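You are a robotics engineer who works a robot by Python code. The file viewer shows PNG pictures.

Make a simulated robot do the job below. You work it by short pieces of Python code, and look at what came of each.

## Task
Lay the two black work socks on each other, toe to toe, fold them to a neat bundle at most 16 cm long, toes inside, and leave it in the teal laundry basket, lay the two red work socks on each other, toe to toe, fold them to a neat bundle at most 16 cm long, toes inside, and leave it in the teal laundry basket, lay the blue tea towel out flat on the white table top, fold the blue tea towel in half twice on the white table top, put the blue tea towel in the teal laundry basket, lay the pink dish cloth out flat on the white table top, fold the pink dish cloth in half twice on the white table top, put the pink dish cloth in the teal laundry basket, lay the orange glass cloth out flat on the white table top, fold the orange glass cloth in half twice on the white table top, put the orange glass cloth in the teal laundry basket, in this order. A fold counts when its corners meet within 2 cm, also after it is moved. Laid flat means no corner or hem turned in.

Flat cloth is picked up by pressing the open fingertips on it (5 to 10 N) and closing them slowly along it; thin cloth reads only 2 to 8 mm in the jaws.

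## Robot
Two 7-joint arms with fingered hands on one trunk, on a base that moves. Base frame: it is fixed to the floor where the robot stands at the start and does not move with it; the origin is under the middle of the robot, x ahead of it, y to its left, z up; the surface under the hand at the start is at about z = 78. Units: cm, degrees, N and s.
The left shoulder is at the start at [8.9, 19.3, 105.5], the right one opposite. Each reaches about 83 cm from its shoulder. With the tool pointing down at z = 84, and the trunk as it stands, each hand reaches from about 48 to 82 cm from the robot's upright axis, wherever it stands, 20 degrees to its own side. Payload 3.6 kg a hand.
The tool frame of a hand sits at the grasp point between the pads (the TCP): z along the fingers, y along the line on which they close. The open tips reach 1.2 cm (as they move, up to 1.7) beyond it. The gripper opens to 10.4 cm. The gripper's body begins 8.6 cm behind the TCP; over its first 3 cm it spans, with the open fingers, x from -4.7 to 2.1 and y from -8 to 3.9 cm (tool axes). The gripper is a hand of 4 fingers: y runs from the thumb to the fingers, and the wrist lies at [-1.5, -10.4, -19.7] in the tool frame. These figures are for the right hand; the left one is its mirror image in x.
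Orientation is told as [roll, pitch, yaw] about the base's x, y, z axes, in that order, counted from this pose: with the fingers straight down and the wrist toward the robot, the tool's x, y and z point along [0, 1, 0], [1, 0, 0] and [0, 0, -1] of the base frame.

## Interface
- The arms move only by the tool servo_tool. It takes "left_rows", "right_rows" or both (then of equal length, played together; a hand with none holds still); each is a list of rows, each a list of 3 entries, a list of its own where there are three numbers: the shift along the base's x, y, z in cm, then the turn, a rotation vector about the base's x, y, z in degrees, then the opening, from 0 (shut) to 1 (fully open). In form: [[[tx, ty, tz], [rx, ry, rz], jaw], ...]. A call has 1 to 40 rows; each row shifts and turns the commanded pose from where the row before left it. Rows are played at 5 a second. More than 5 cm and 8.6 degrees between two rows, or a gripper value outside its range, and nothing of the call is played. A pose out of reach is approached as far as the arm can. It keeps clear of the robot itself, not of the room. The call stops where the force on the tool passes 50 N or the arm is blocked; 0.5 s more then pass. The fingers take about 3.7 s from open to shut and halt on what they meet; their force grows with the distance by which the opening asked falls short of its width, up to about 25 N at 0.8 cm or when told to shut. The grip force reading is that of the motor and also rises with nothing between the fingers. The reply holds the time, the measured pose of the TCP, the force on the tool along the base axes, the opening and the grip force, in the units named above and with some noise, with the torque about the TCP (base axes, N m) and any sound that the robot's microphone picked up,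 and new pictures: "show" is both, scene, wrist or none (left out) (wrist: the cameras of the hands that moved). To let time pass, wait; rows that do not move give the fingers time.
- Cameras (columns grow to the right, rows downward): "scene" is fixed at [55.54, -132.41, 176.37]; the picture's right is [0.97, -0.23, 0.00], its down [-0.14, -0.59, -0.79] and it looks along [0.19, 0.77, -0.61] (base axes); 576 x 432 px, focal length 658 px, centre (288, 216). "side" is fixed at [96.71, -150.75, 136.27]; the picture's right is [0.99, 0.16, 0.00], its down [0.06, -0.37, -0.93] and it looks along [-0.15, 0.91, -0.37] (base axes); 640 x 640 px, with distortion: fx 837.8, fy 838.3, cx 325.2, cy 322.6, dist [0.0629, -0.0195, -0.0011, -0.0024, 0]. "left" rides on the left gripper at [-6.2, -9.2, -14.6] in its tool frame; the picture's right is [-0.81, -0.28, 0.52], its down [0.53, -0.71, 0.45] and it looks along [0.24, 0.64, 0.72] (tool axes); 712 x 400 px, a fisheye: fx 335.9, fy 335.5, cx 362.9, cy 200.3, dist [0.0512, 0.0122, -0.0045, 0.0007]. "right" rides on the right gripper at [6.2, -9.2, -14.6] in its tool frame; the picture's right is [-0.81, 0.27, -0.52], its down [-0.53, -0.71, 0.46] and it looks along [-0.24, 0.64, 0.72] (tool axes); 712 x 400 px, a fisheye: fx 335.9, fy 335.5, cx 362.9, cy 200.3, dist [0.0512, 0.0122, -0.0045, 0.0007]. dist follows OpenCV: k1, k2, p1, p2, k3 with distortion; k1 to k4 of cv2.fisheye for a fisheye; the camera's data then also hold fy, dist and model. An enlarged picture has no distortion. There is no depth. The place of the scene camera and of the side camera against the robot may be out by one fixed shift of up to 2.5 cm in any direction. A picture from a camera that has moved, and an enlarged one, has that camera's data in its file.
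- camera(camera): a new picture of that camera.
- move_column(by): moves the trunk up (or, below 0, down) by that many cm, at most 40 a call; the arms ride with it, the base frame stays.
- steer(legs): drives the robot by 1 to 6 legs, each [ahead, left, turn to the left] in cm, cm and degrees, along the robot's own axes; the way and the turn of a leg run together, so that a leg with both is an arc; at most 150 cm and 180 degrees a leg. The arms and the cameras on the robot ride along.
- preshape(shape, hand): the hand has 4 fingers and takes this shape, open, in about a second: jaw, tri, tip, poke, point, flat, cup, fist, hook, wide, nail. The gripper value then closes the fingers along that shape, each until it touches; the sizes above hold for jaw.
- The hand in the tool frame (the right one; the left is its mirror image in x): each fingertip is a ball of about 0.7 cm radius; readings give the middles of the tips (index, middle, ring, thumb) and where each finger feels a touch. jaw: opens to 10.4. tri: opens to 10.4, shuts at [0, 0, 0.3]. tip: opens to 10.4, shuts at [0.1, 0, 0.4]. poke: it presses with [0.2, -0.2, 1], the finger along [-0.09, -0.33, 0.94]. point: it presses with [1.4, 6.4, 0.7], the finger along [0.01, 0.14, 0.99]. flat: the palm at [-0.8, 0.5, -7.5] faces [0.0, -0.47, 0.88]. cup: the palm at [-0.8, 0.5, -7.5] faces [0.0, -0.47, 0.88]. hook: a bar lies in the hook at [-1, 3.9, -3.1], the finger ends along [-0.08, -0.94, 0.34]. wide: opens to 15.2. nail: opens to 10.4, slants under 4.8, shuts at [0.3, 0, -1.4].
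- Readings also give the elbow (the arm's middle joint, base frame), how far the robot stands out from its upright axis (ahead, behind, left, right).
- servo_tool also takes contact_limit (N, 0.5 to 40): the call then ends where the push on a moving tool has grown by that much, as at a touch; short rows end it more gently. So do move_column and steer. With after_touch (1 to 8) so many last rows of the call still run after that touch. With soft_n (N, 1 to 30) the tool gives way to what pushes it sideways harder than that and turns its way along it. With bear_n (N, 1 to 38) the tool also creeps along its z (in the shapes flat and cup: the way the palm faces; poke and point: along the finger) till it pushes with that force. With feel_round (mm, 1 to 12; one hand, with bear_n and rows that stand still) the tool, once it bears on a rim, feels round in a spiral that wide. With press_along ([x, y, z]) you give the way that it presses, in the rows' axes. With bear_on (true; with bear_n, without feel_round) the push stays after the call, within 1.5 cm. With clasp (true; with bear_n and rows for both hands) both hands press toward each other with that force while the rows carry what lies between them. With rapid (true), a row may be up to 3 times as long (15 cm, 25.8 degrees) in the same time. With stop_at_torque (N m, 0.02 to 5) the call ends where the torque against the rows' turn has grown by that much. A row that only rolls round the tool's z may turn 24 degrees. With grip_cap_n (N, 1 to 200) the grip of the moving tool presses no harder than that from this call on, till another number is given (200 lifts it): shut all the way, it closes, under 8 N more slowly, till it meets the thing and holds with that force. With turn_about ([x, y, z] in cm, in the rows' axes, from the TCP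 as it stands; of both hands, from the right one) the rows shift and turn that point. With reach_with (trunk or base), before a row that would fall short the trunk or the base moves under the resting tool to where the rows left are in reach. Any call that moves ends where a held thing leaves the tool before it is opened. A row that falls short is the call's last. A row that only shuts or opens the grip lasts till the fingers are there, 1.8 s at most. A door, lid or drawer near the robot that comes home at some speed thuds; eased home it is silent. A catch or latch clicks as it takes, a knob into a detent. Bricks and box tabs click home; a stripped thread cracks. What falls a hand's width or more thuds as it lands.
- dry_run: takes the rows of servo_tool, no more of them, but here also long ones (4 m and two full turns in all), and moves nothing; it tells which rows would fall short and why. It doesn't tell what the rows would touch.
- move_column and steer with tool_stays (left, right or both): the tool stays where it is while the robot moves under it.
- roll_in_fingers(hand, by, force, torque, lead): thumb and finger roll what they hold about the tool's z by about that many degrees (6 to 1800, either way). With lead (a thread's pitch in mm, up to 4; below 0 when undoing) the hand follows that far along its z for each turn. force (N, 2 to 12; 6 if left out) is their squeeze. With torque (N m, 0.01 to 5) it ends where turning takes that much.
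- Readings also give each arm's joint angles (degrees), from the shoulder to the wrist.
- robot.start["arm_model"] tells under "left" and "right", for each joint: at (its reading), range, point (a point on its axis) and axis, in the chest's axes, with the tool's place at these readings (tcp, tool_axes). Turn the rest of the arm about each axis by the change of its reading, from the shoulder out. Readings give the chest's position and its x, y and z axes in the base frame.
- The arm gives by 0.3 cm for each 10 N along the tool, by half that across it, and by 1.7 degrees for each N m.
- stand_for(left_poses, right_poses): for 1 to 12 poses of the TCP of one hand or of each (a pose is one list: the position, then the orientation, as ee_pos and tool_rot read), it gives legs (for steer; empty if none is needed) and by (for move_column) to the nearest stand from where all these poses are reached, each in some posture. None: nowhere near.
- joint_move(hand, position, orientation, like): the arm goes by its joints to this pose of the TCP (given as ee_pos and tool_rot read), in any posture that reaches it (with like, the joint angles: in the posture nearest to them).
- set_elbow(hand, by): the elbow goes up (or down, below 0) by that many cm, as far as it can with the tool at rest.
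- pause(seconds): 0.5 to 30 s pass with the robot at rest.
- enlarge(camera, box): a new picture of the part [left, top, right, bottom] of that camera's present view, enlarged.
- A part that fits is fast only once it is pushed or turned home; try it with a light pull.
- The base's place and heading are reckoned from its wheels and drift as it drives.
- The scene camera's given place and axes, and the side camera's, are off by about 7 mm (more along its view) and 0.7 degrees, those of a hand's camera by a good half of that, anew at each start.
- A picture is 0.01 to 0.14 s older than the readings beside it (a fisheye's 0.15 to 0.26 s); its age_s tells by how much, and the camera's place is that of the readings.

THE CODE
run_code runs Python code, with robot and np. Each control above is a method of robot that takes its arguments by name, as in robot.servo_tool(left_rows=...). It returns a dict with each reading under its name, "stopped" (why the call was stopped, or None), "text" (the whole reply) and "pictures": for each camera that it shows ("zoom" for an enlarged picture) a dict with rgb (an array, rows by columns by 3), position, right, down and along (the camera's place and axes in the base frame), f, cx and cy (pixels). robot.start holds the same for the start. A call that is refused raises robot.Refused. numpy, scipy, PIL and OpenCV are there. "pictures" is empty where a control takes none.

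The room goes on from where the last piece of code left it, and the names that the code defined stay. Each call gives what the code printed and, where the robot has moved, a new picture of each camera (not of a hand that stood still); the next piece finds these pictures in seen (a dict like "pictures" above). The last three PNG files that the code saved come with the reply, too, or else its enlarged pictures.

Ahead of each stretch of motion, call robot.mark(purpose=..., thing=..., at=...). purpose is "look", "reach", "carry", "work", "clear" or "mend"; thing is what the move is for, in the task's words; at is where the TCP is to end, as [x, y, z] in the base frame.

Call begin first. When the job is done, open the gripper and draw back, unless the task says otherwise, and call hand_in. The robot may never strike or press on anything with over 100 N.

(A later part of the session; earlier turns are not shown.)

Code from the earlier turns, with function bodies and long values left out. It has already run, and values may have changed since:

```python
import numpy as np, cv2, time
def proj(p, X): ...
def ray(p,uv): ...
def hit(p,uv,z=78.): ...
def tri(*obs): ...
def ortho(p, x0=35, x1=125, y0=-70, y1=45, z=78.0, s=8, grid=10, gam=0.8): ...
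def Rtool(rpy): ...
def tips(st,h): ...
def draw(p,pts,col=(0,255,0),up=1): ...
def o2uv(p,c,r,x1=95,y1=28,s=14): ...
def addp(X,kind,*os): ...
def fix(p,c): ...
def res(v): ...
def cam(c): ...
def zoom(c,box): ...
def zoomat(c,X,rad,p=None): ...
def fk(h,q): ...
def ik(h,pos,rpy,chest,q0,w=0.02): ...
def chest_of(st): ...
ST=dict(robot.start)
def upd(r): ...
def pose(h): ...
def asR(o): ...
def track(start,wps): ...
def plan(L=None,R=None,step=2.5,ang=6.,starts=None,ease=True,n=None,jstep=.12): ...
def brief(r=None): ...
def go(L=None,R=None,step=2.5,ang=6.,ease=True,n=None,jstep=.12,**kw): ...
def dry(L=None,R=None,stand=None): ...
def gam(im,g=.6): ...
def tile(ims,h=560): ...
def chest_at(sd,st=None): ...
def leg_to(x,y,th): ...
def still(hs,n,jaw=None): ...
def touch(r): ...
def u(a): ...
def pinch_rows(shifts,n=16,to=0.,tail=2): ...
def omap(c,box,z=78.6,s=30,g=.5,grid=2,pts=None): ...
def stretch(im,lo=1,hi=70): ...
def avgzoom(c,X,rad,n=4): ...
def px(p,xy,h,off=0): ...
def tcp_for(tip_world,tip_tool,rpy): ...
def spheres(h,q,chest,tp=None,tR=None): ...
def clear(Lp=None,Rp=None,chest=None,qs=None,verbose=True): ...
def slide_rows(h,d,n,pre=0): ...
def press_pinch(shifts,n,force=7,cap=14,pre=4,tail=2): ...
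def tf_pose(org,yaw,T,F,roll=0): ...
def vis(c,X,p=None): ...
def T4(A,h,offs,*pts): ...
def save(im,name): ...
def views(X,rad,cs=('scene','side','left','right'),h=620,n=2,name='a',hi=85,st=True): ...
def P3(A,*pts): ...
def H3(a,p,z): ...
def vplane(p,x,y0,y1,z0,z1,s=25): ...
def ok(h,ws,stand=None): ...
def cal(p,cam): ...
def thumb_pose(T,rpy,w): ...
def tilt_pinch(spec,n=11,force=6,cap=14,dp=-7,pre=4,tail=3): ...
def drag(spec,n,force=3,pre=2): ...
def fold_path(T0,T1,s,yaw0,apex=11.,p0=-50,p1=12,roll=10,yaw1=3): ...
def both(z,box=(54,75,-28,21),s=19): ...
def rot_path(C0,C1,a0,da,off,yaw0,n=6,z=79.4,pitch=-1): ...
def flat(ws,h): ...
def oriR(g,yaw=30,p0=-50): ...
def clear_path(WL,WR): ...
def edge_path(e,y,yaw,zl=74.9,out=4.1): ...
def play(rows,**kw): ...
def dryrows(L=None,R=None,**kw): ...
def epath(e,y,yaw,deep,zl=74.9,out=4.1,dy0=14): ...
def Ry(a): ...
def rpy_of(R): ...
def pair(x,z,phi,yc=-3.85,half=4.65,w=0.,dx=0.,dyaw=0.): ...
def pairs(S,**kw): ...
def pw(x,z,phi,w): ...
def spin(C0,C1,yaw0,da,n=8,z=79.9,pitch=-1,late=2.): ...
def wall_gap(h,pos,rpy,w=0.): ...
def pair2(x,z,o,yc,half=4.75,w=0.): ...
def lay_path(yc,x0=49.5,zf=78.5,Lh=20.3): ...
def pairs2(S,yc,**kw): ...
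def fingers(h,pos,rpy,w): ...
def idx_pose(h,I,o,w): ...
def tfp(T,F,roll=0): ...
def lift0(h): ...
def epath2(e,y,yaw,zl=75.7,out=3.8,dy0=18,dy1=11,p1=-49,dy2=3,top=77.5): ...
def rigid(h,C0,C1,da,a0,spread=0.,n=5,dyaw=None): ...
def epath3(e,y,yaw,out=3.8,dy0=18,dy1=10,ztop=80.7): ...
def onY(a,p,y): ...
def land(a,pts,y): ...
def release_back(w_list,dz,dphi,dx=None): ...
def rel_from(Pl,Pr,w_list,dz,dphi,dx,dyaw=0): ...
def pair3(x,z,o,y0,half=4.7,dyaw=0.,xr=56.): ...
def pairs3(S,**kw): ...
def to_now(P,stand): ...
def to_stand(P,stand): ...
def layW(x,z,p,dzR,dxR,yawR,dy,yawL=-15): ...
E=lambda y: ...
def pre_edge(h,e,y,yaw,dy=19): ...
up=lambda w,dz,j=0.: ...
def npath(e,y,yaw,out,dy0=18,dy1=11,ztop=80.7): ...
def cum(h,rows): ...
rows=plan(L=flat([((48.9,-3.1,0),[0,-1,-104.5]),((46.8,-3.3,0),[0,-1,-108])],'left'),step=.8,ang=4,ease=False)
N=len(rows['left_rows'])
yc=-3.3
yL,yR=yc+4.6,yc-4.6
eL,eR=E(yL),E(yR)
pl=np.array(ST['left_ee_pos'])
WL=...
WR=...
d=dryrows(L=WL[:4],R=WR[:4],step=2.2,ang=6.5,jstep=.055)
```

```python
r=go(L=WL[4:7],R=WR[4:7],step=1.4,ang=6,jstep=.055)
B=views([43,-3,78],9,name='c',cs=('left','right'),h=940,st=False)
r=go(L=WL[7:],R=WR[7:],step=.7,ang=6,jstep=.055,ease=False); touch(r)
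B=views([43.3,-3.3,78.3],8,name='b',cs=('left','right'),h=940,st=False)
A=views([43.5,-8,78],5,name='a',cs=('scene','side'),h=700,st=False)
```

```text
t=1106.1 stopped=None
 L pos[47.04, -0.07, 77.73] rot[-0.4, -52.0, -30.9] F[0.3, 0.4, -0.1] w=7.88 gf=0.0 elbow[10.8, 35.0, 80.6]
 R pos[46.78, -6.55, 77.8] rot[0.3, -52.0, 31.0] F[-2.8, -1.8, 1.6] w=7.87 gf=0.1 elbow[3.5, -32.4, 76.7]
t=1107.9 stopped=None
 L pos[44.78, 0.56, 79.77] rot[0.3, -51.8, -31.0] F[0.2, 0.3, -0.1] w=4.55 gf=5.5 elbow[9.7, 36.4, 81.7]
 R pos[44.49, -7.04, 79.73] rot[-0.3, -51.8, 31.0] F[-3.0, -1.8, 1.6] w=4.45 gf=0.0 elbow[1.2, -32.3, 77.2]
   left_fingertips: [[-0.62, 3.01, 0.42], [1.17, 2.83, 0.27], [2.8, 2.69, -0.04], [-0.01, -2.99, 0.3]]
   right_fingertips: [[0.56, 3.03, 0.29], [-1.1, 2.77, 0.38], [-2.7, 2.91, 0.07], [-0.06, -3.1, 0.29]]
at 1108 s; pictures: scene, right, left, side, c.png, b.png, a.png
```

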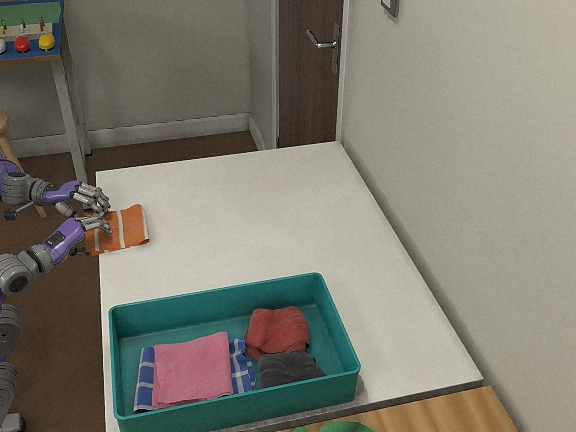

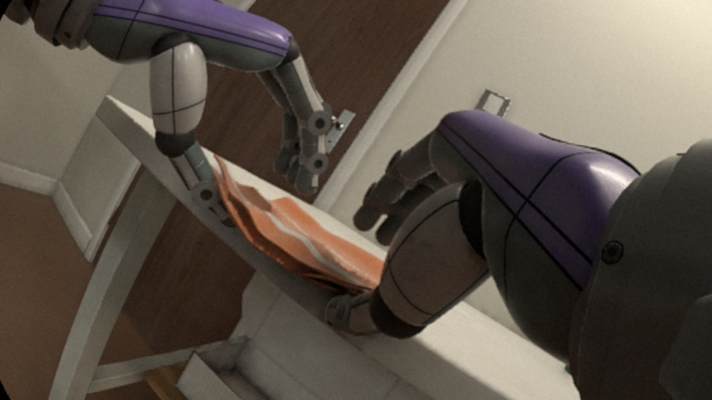

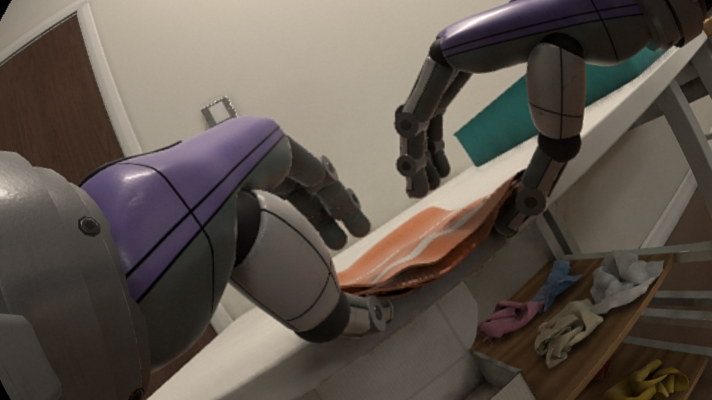

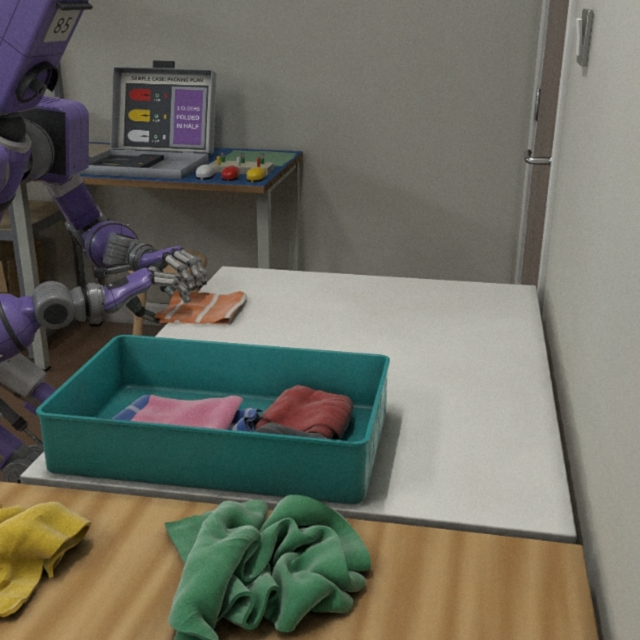

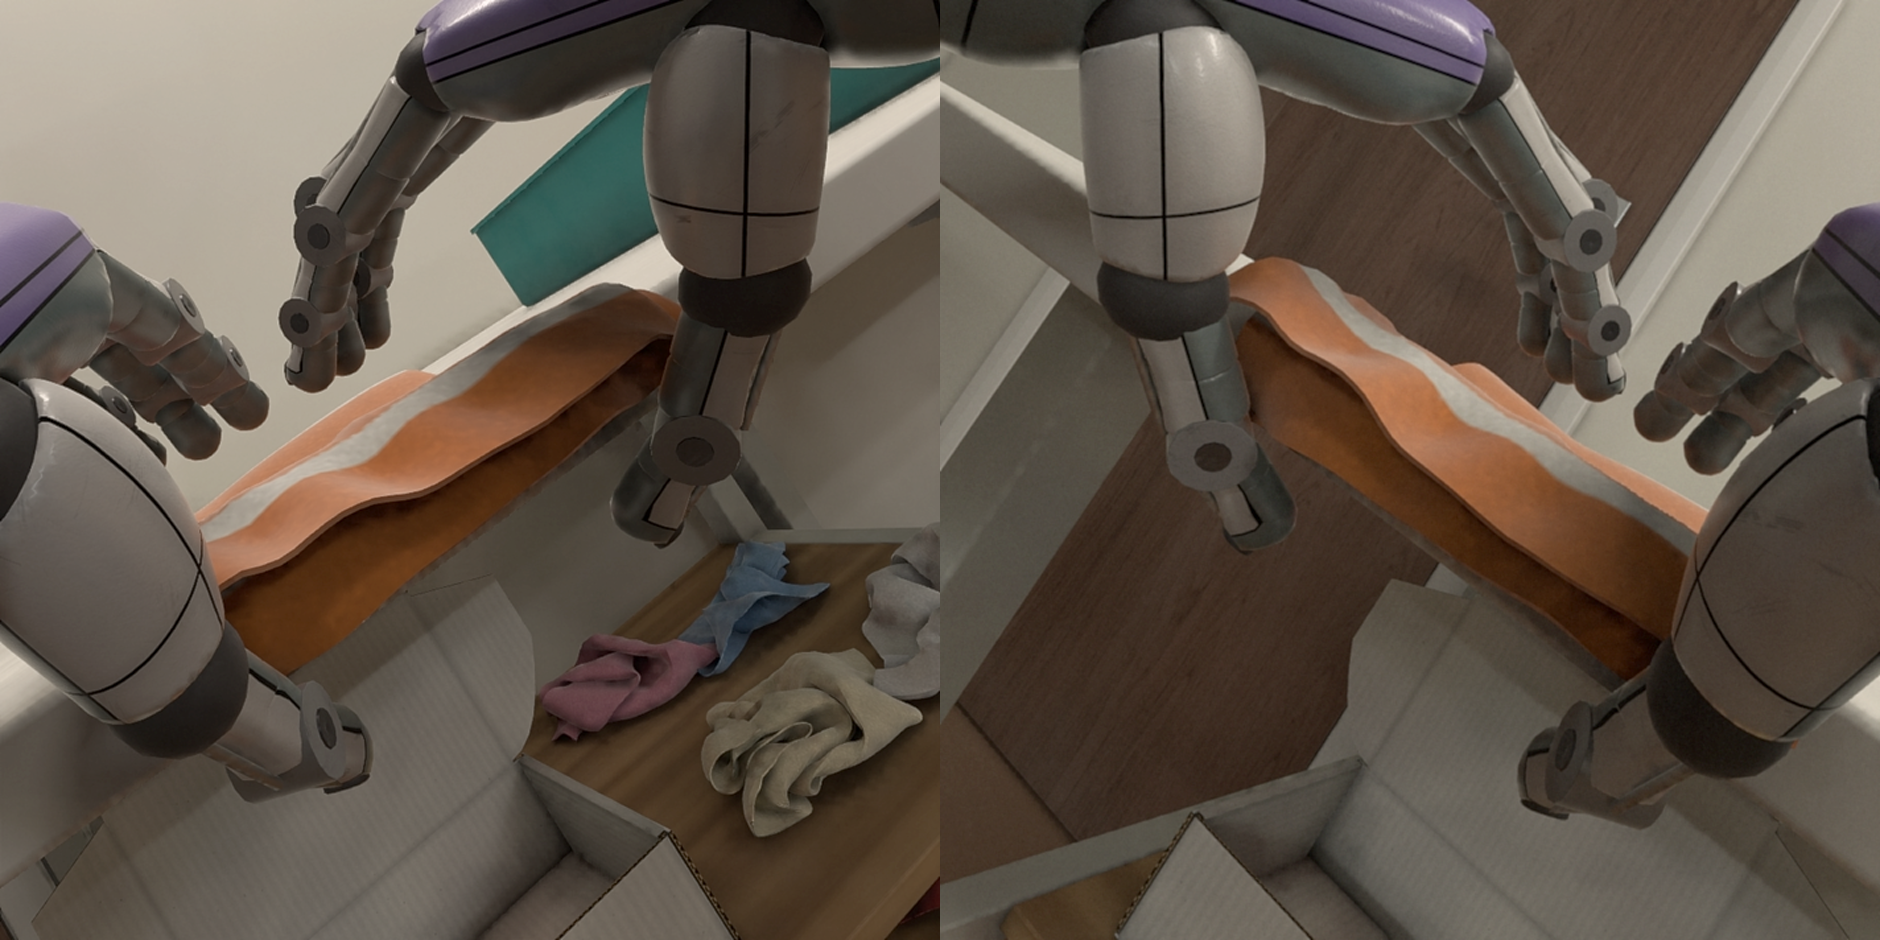

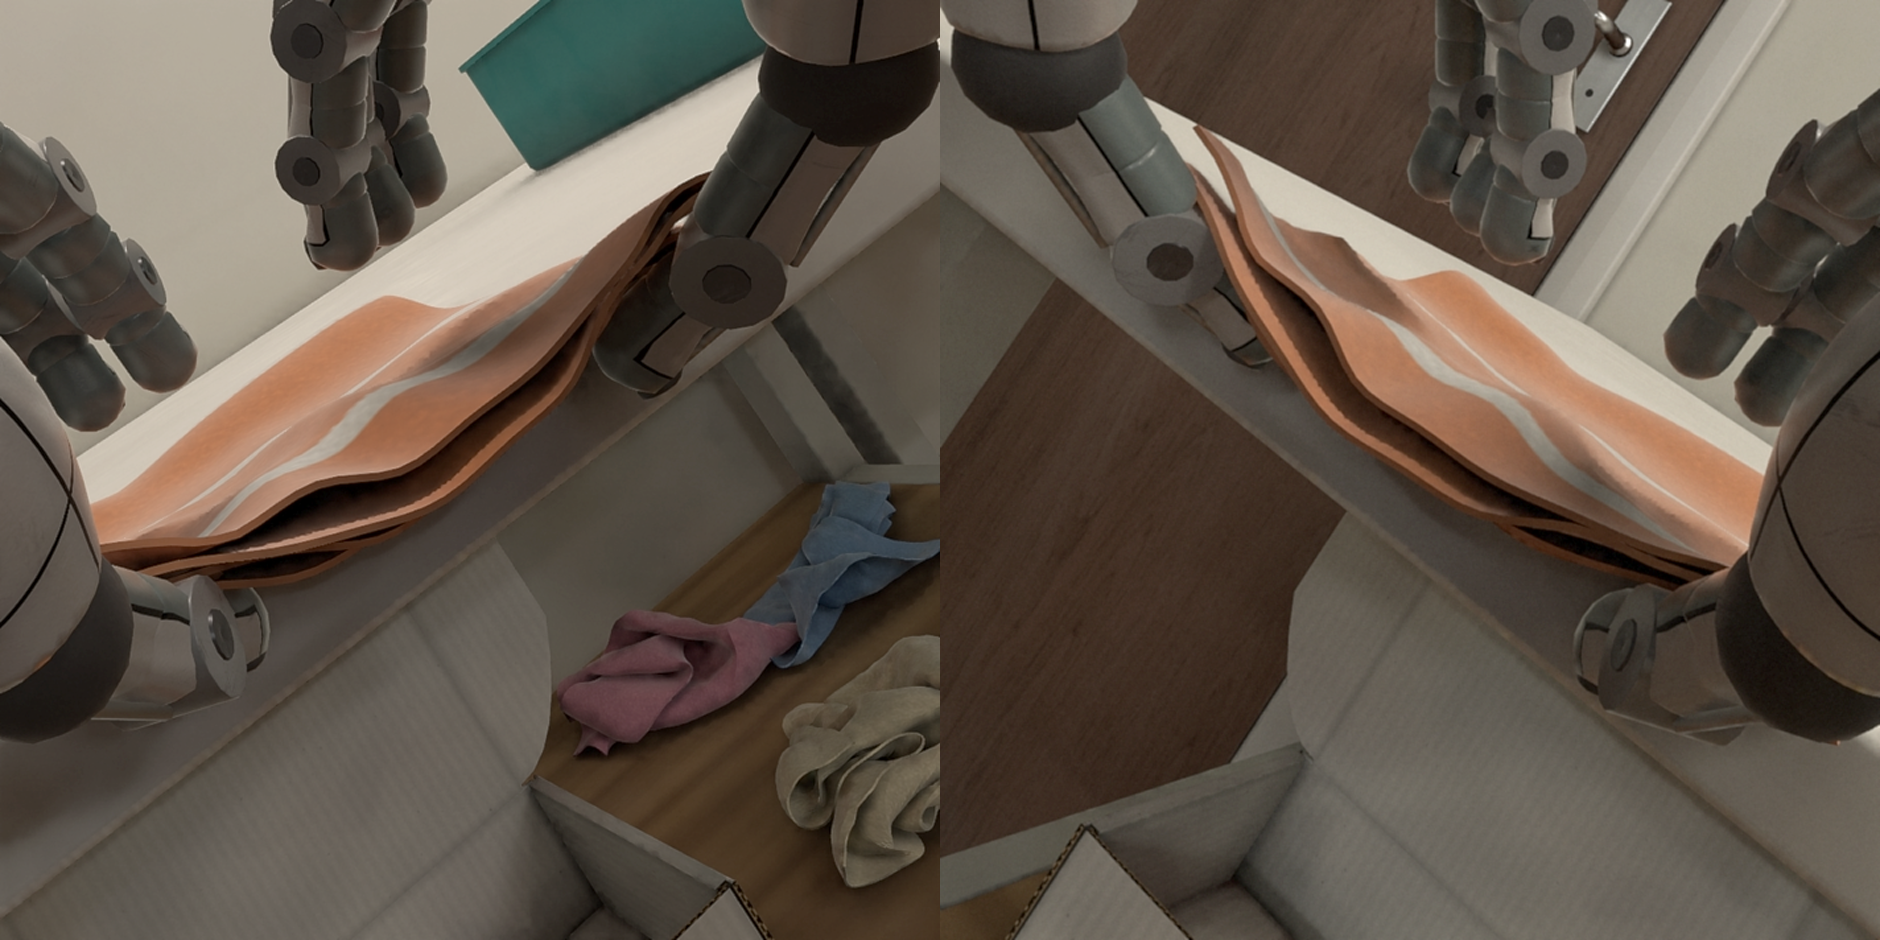

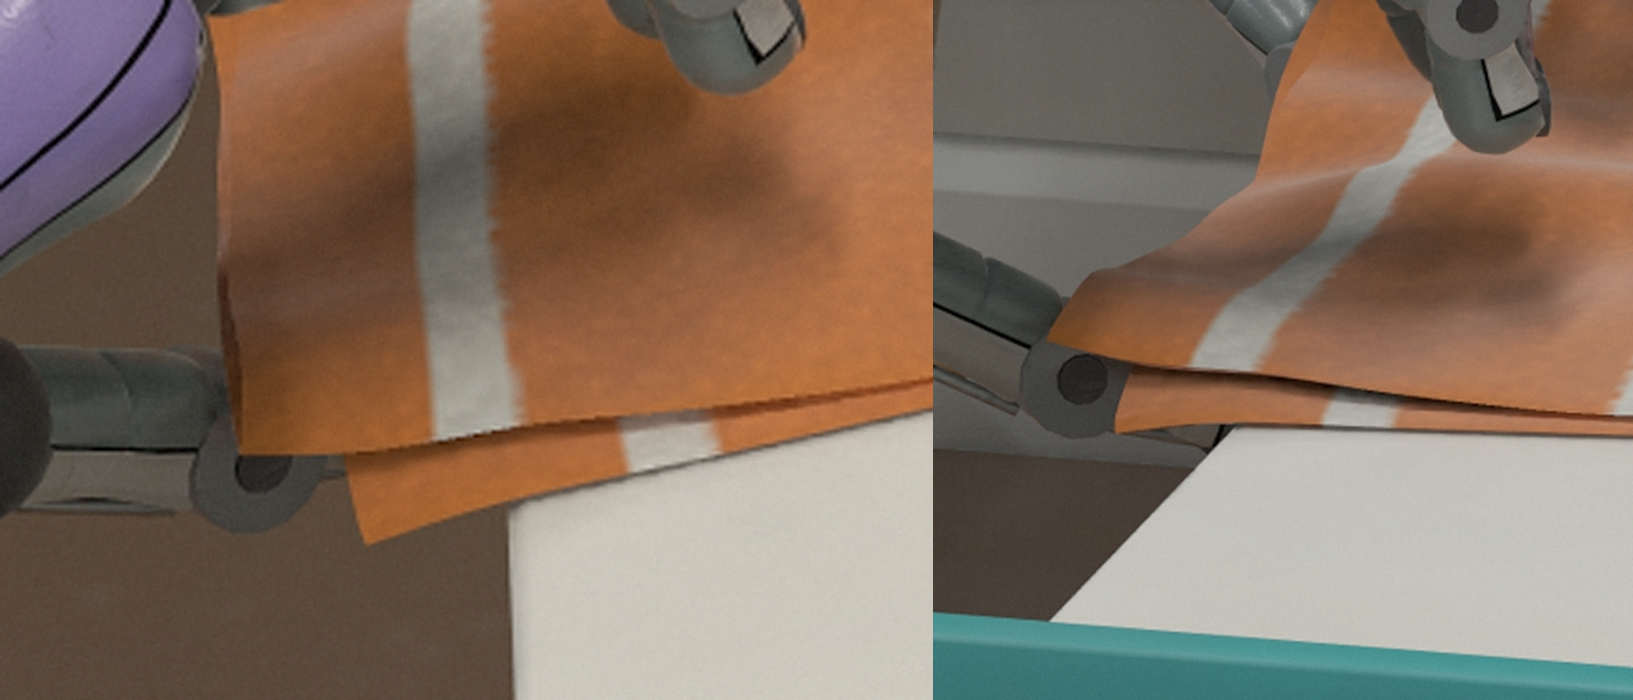

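```python
CL=[thumb_pose((eL-.95,yL,78.1),[0,-52,-31],2.4),thumb_pose((eL-.8,yL,78.6),[0,-51,-31],0.)]
CR=[thumb_pose((eR-.95,yR,78.1),[0,-52,31],2.4),thumb_pose((eR-.8,yR,78.6),[0,-51,31],0.)]
rows=plan(L=CL,R=CR,jstep=.05,ease=False)
for h in rows: rows[h]+=[[[0,0,0],[0,0,0],0.]]*3
d=robot.dry_run(**rows)['text']; print(d[:22])
if 'every row' in d:
    r=play(rows,grip_cap_n=12); brief(); touch(r)
    B=views([43.3,-3.3,79],8,name='b',cs=('left','right'),h=940,st=False)
    A=views([43.5,-8,79],5,name='a',cs=('scene','side'),h=700,st=False)
    C=views([42.5,2,79.5],3.2,name='c',cs=('left','right'),h=900,st=True,hi=95)
```

```text
every row is in reach

t=1111.3 stopped=None
 L pos[43.97, 1.09, 79.41] rot[0.1, -51.4, -31.3] F[0.2, 0.1, 2.0] w=0.0 gf=12.2 elbow[9.0, 37.1, 82.4]
 R pos[43.7, -7.74, 79.49] rot[0.4, -51.6, 31.0] F[-2.7, -1.0, 3.5] w=0.0 gf=12.4 elbow[0.5, -33.5, 78.0]
   left_fingertips: [[-0.44, 0.52, 0.49], [1.03, 0.49, 0.43], [2.85, 0.0, 0.08], [-0.01, -1.08, 0.43]]
   right_fingertips: [[0.6, 0.51, 0.53], [-1.14, 0.36, 0.52], [-2.84, 0.01, 0.11], [0.06, -1.23, 0.4]]
at 1111 s; pictures: scene, right, left, side, b.png, a.png, c.png
```

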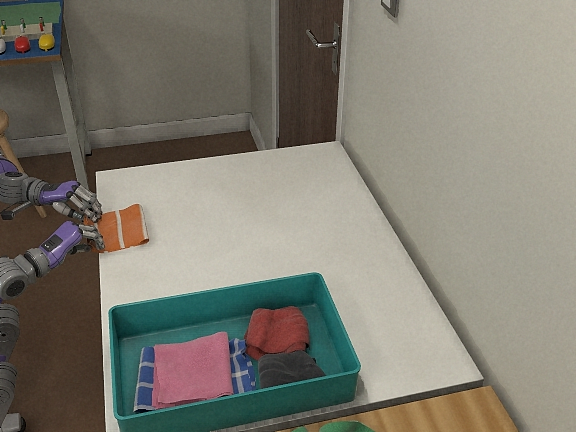

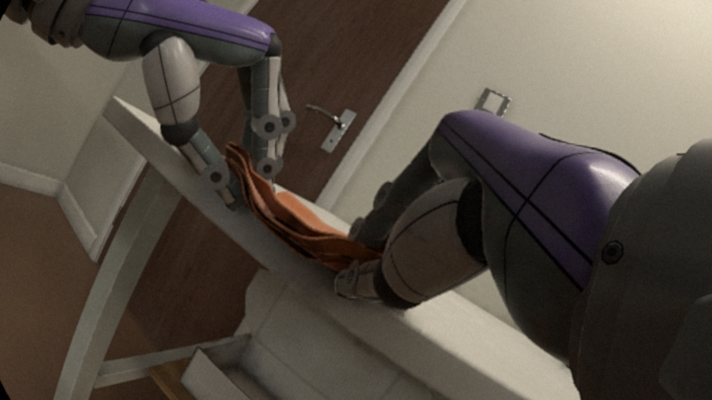

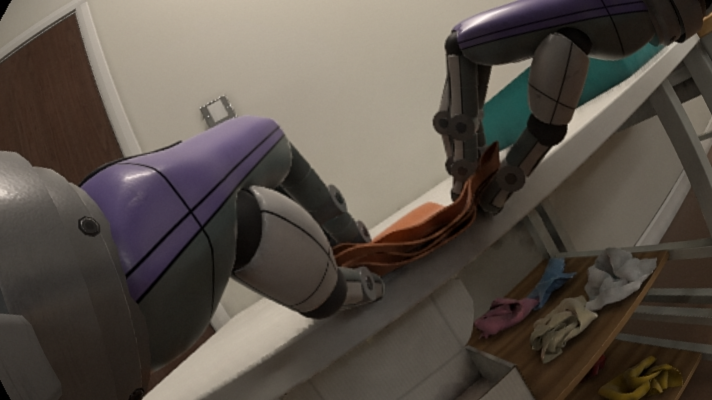

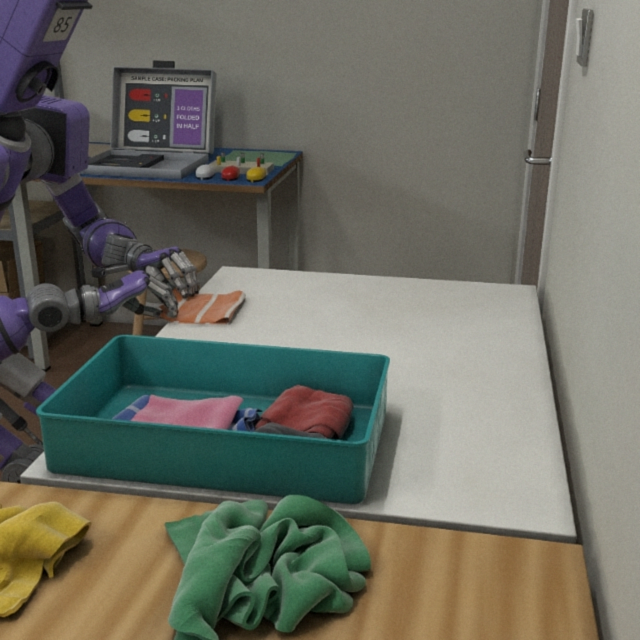

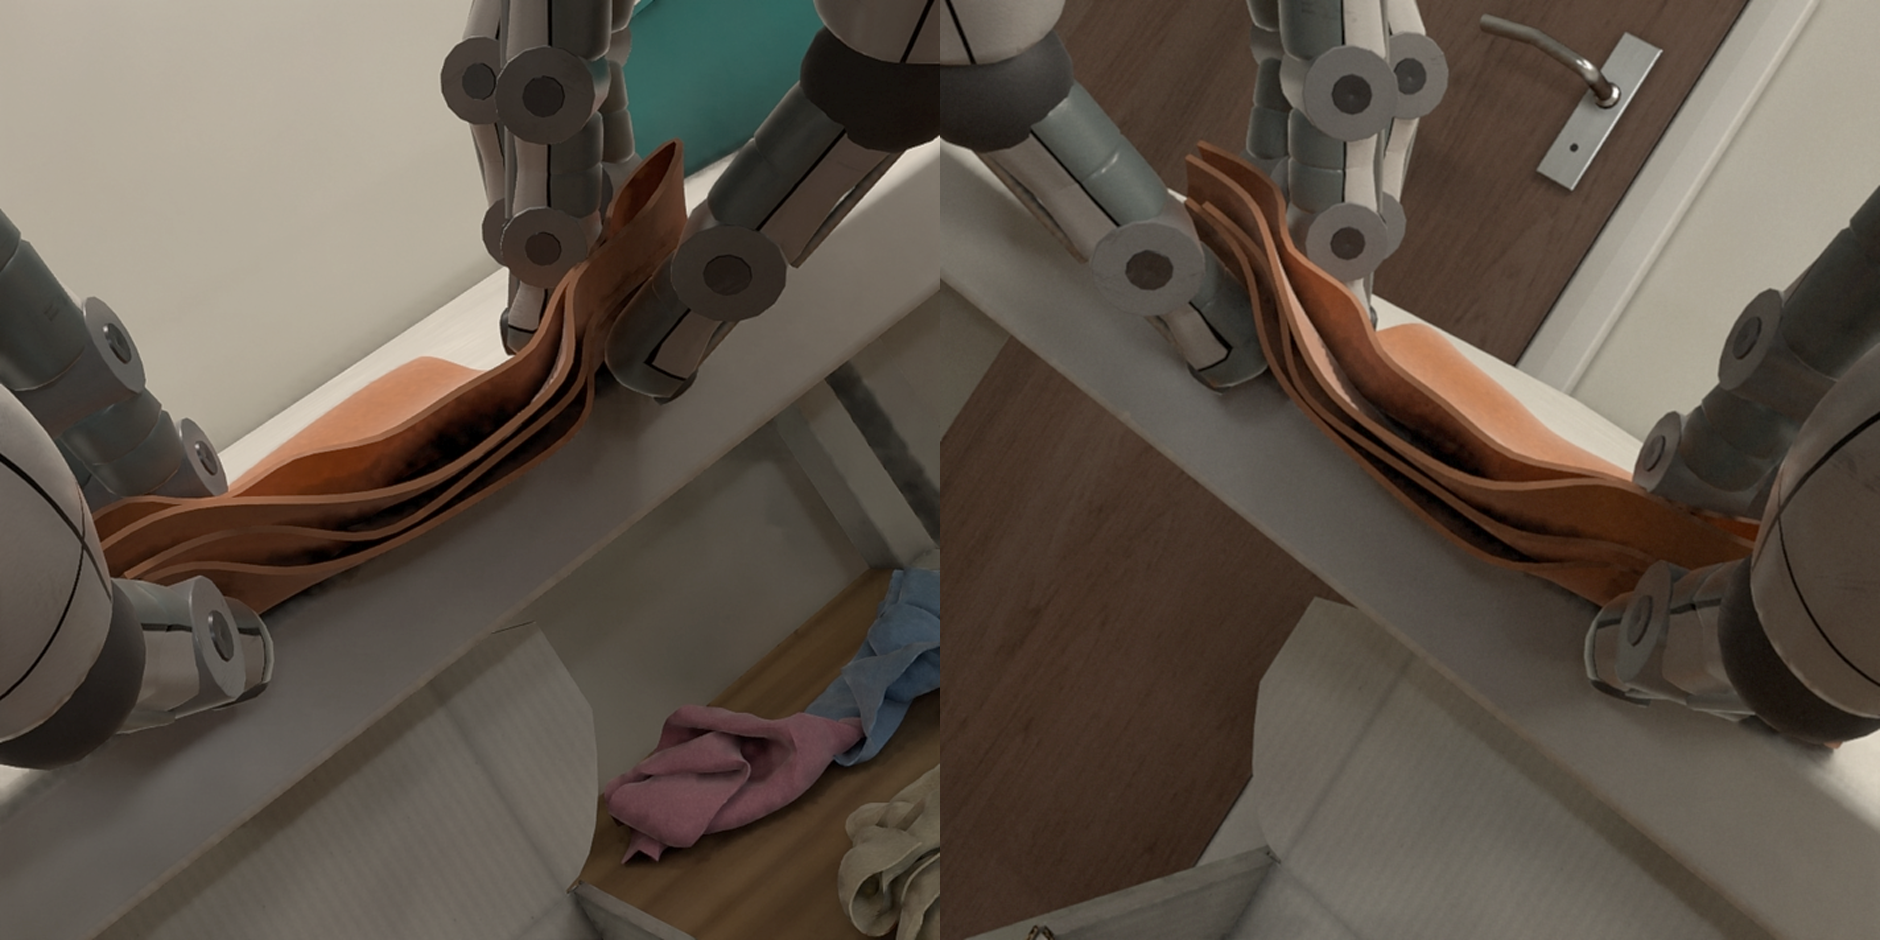

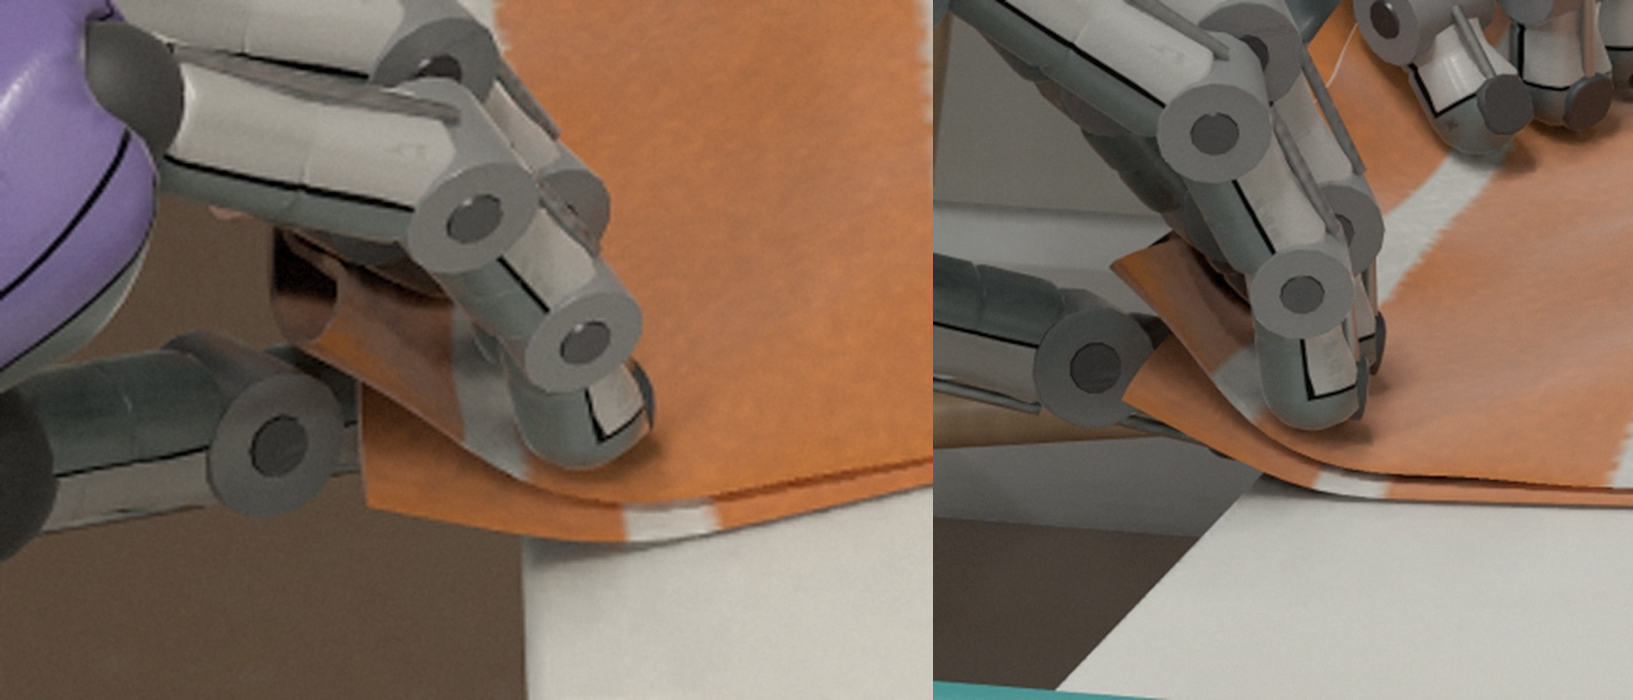

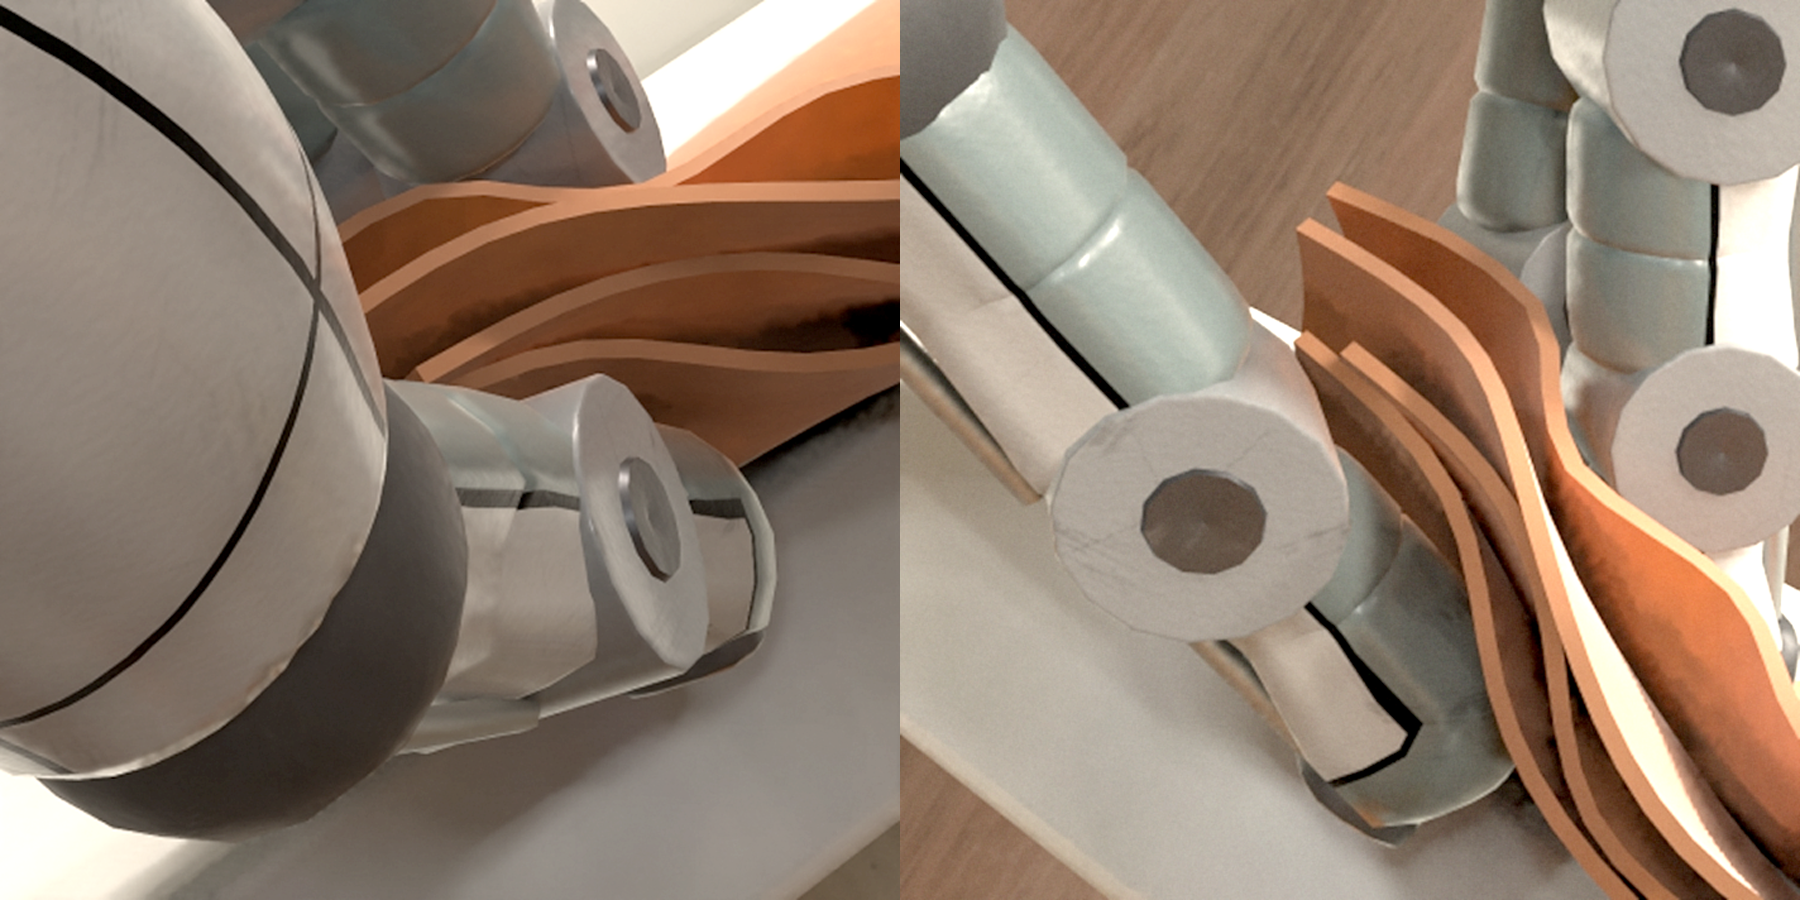

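```python
WL,WR=pairs([(45.2,81.5,10),(48.5,88,27),(52,96,36),(58,103,38)],yc=yc,half=4.62,dx=.1)
d=dryrows(L=WL,R=WR,step=1.8,ang=5); print(d); clear_path(WL,WR)
if 'every row' in d:
    robot.mark(purpose='carry',thing='orange glass cloth',at=[55.5,-51,83.5])
    r=go(L=WL,R=WR,step=1.8,ang=5); touch(r)
    A=views([58.5,-3.3,98],10,name='a',st=False)
    B=views([58.5,-3.3,104],8,name='b',cs=('left','right'),h=900,st=False)
print(leg_to(1.5,-42,-6))
```

```text
N=18 every row is in reach
(4.1, 'fingers', 'fingers') (4.1, 'fingers', 'fingers') (4.2, 'fingers', 'fingers') (4.2, 'fingers', 'fingers') 
t=1115.4 stopped=None
 L pos[58.82, 1.24, 103.42] rot[-19.2, -15.2, -20.0] F[-0.1, -0.6, -0.2] w=0.0 gf=12.0 elbow[35.9, 33.0, 99.9]
 R pos[58.5, -7.8, 103.36] rot[18.9, -15.1, 20.1] F[0.0, -0.2, 0.0] w=0.0 gf=11.7 elbow[37.3, -30.1, 92.9]
   left_fingertips: [[-0.44, 0.52, 0.49], [1.13, 0.54, 0.43], [2.73, 0.01, 0.02], [-0.01, -1.08, 0.43]]
   right_fingertips: [[0.6, 0.51, 0.53], [-1.14, 0.36, 0.52], [-2.84, 0.01, 0.11], [0.06, -1.23, 0.4]]
[2.66, -38.71, -5.5]
at 1116 s; pictures: scene, right, left, side, a.png, b.png
```

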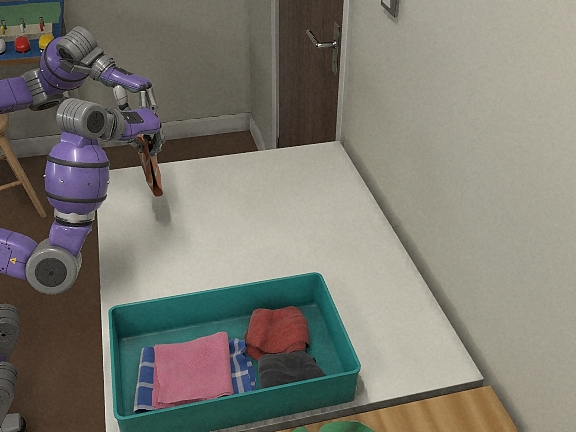

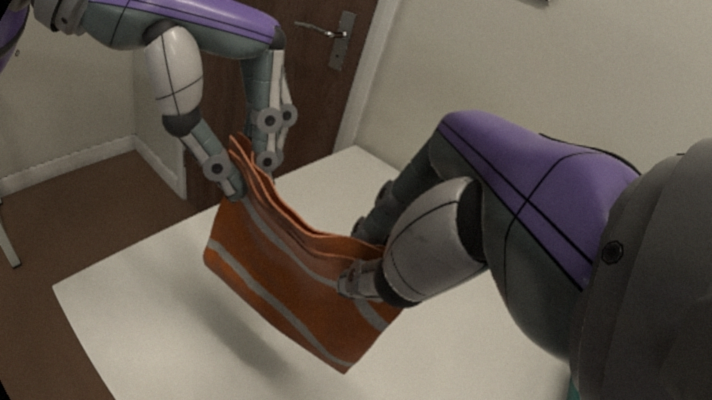

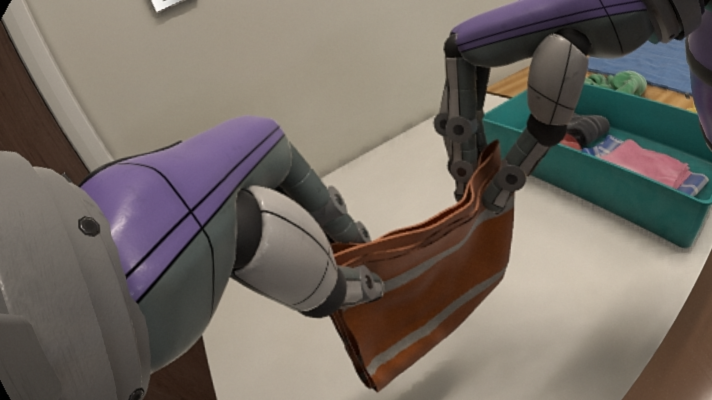

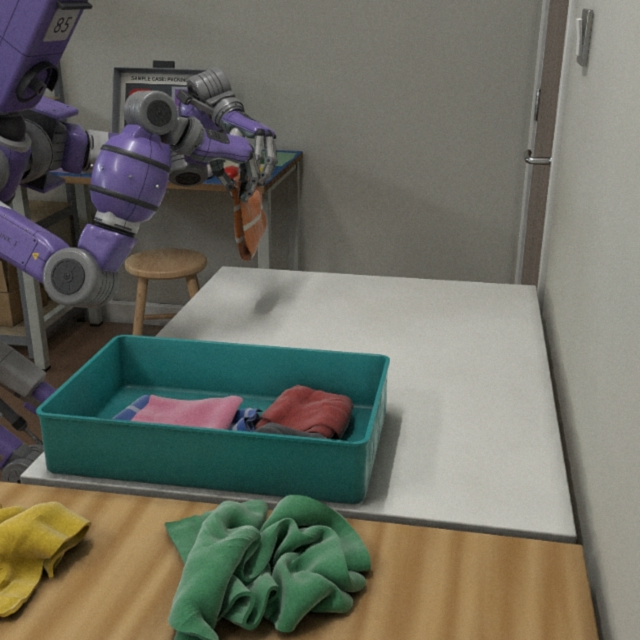

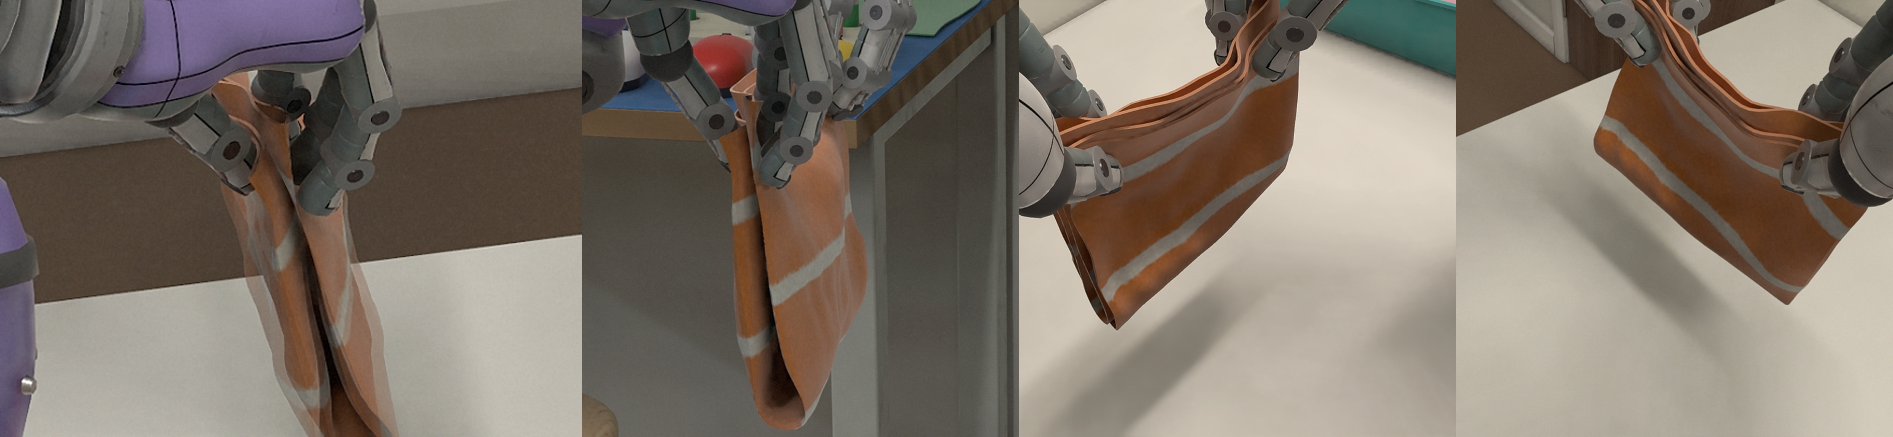

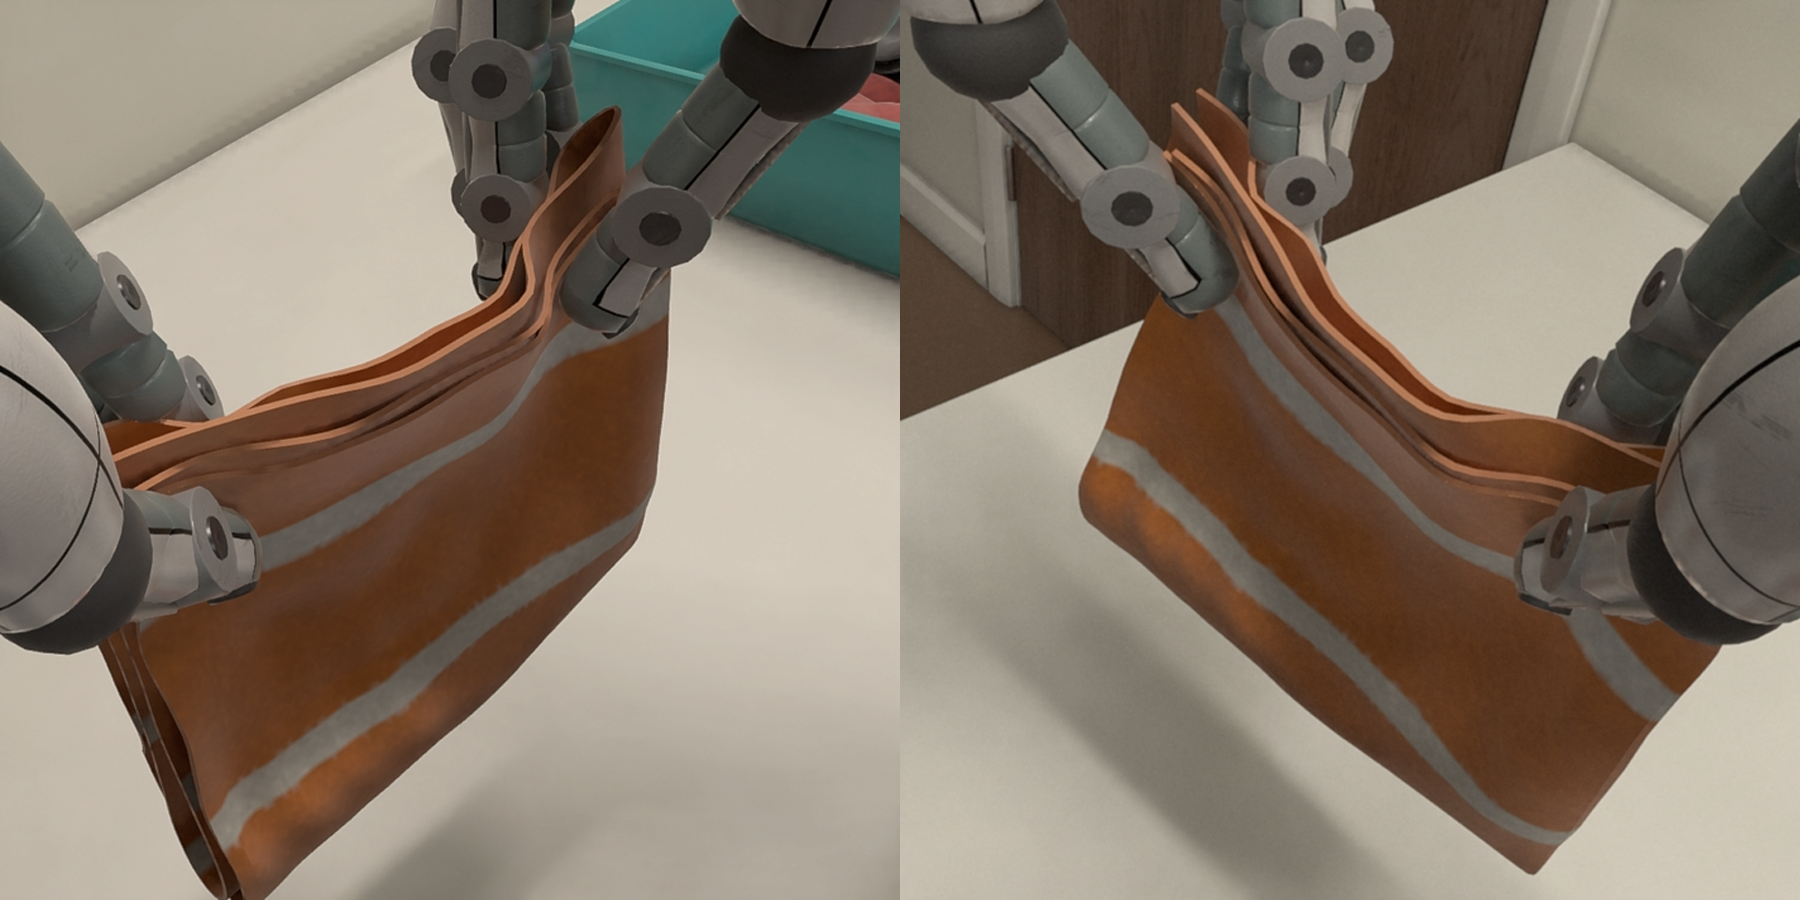

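```python
lg=leg_to(1.5,-42,-6)
r=upd(robot.steer(legs=[lg])); brief(); touch(r); print(ST['robot x, y, heading'])
save(both(80.8,box=(42,74,-68,-34),s=27),'c')
A=views([60,-51,84],17,name='a',cs=('scene','side'),h=800,st=False)
save(both(87,box=(42,74,-68,-34),s=27),'b')
```

```text
t=1120.2 stopped=None
 L pos[59.57, -43.29, 103.37] rot[-19.2, -15.3, -26.0] F[-0.2, -0.1, -0.5] w=0.0 gf=12.0 elbow[40.1, -9.4, 99.9]
 R pos[58.34, -52.23, 103.34] rot[18.9, -15.2, 14.1] F[-0.3, -0.1, 0.1] w=0.0 gf=12.7 elbow[34.9, -72.2, 92.8]
   left_fingertips: [[-0.44, 0.52, 0.49], [1.13, 0.54, 0.43], [2.73, 0.01, 0.02], [-0.01, -1.08, 0.43]]
   right_fingertips: [[0.6, 0.51, 0.53], [-1.14, 0.36, 0.52], [-2.84, 0.01, 0.11], [0.06, -1.23, 0.4]]
[1.98, -41.35, -6.3]
at 1120 s; pictures: scene, right, left, side, c.png, a.png, b.png
```

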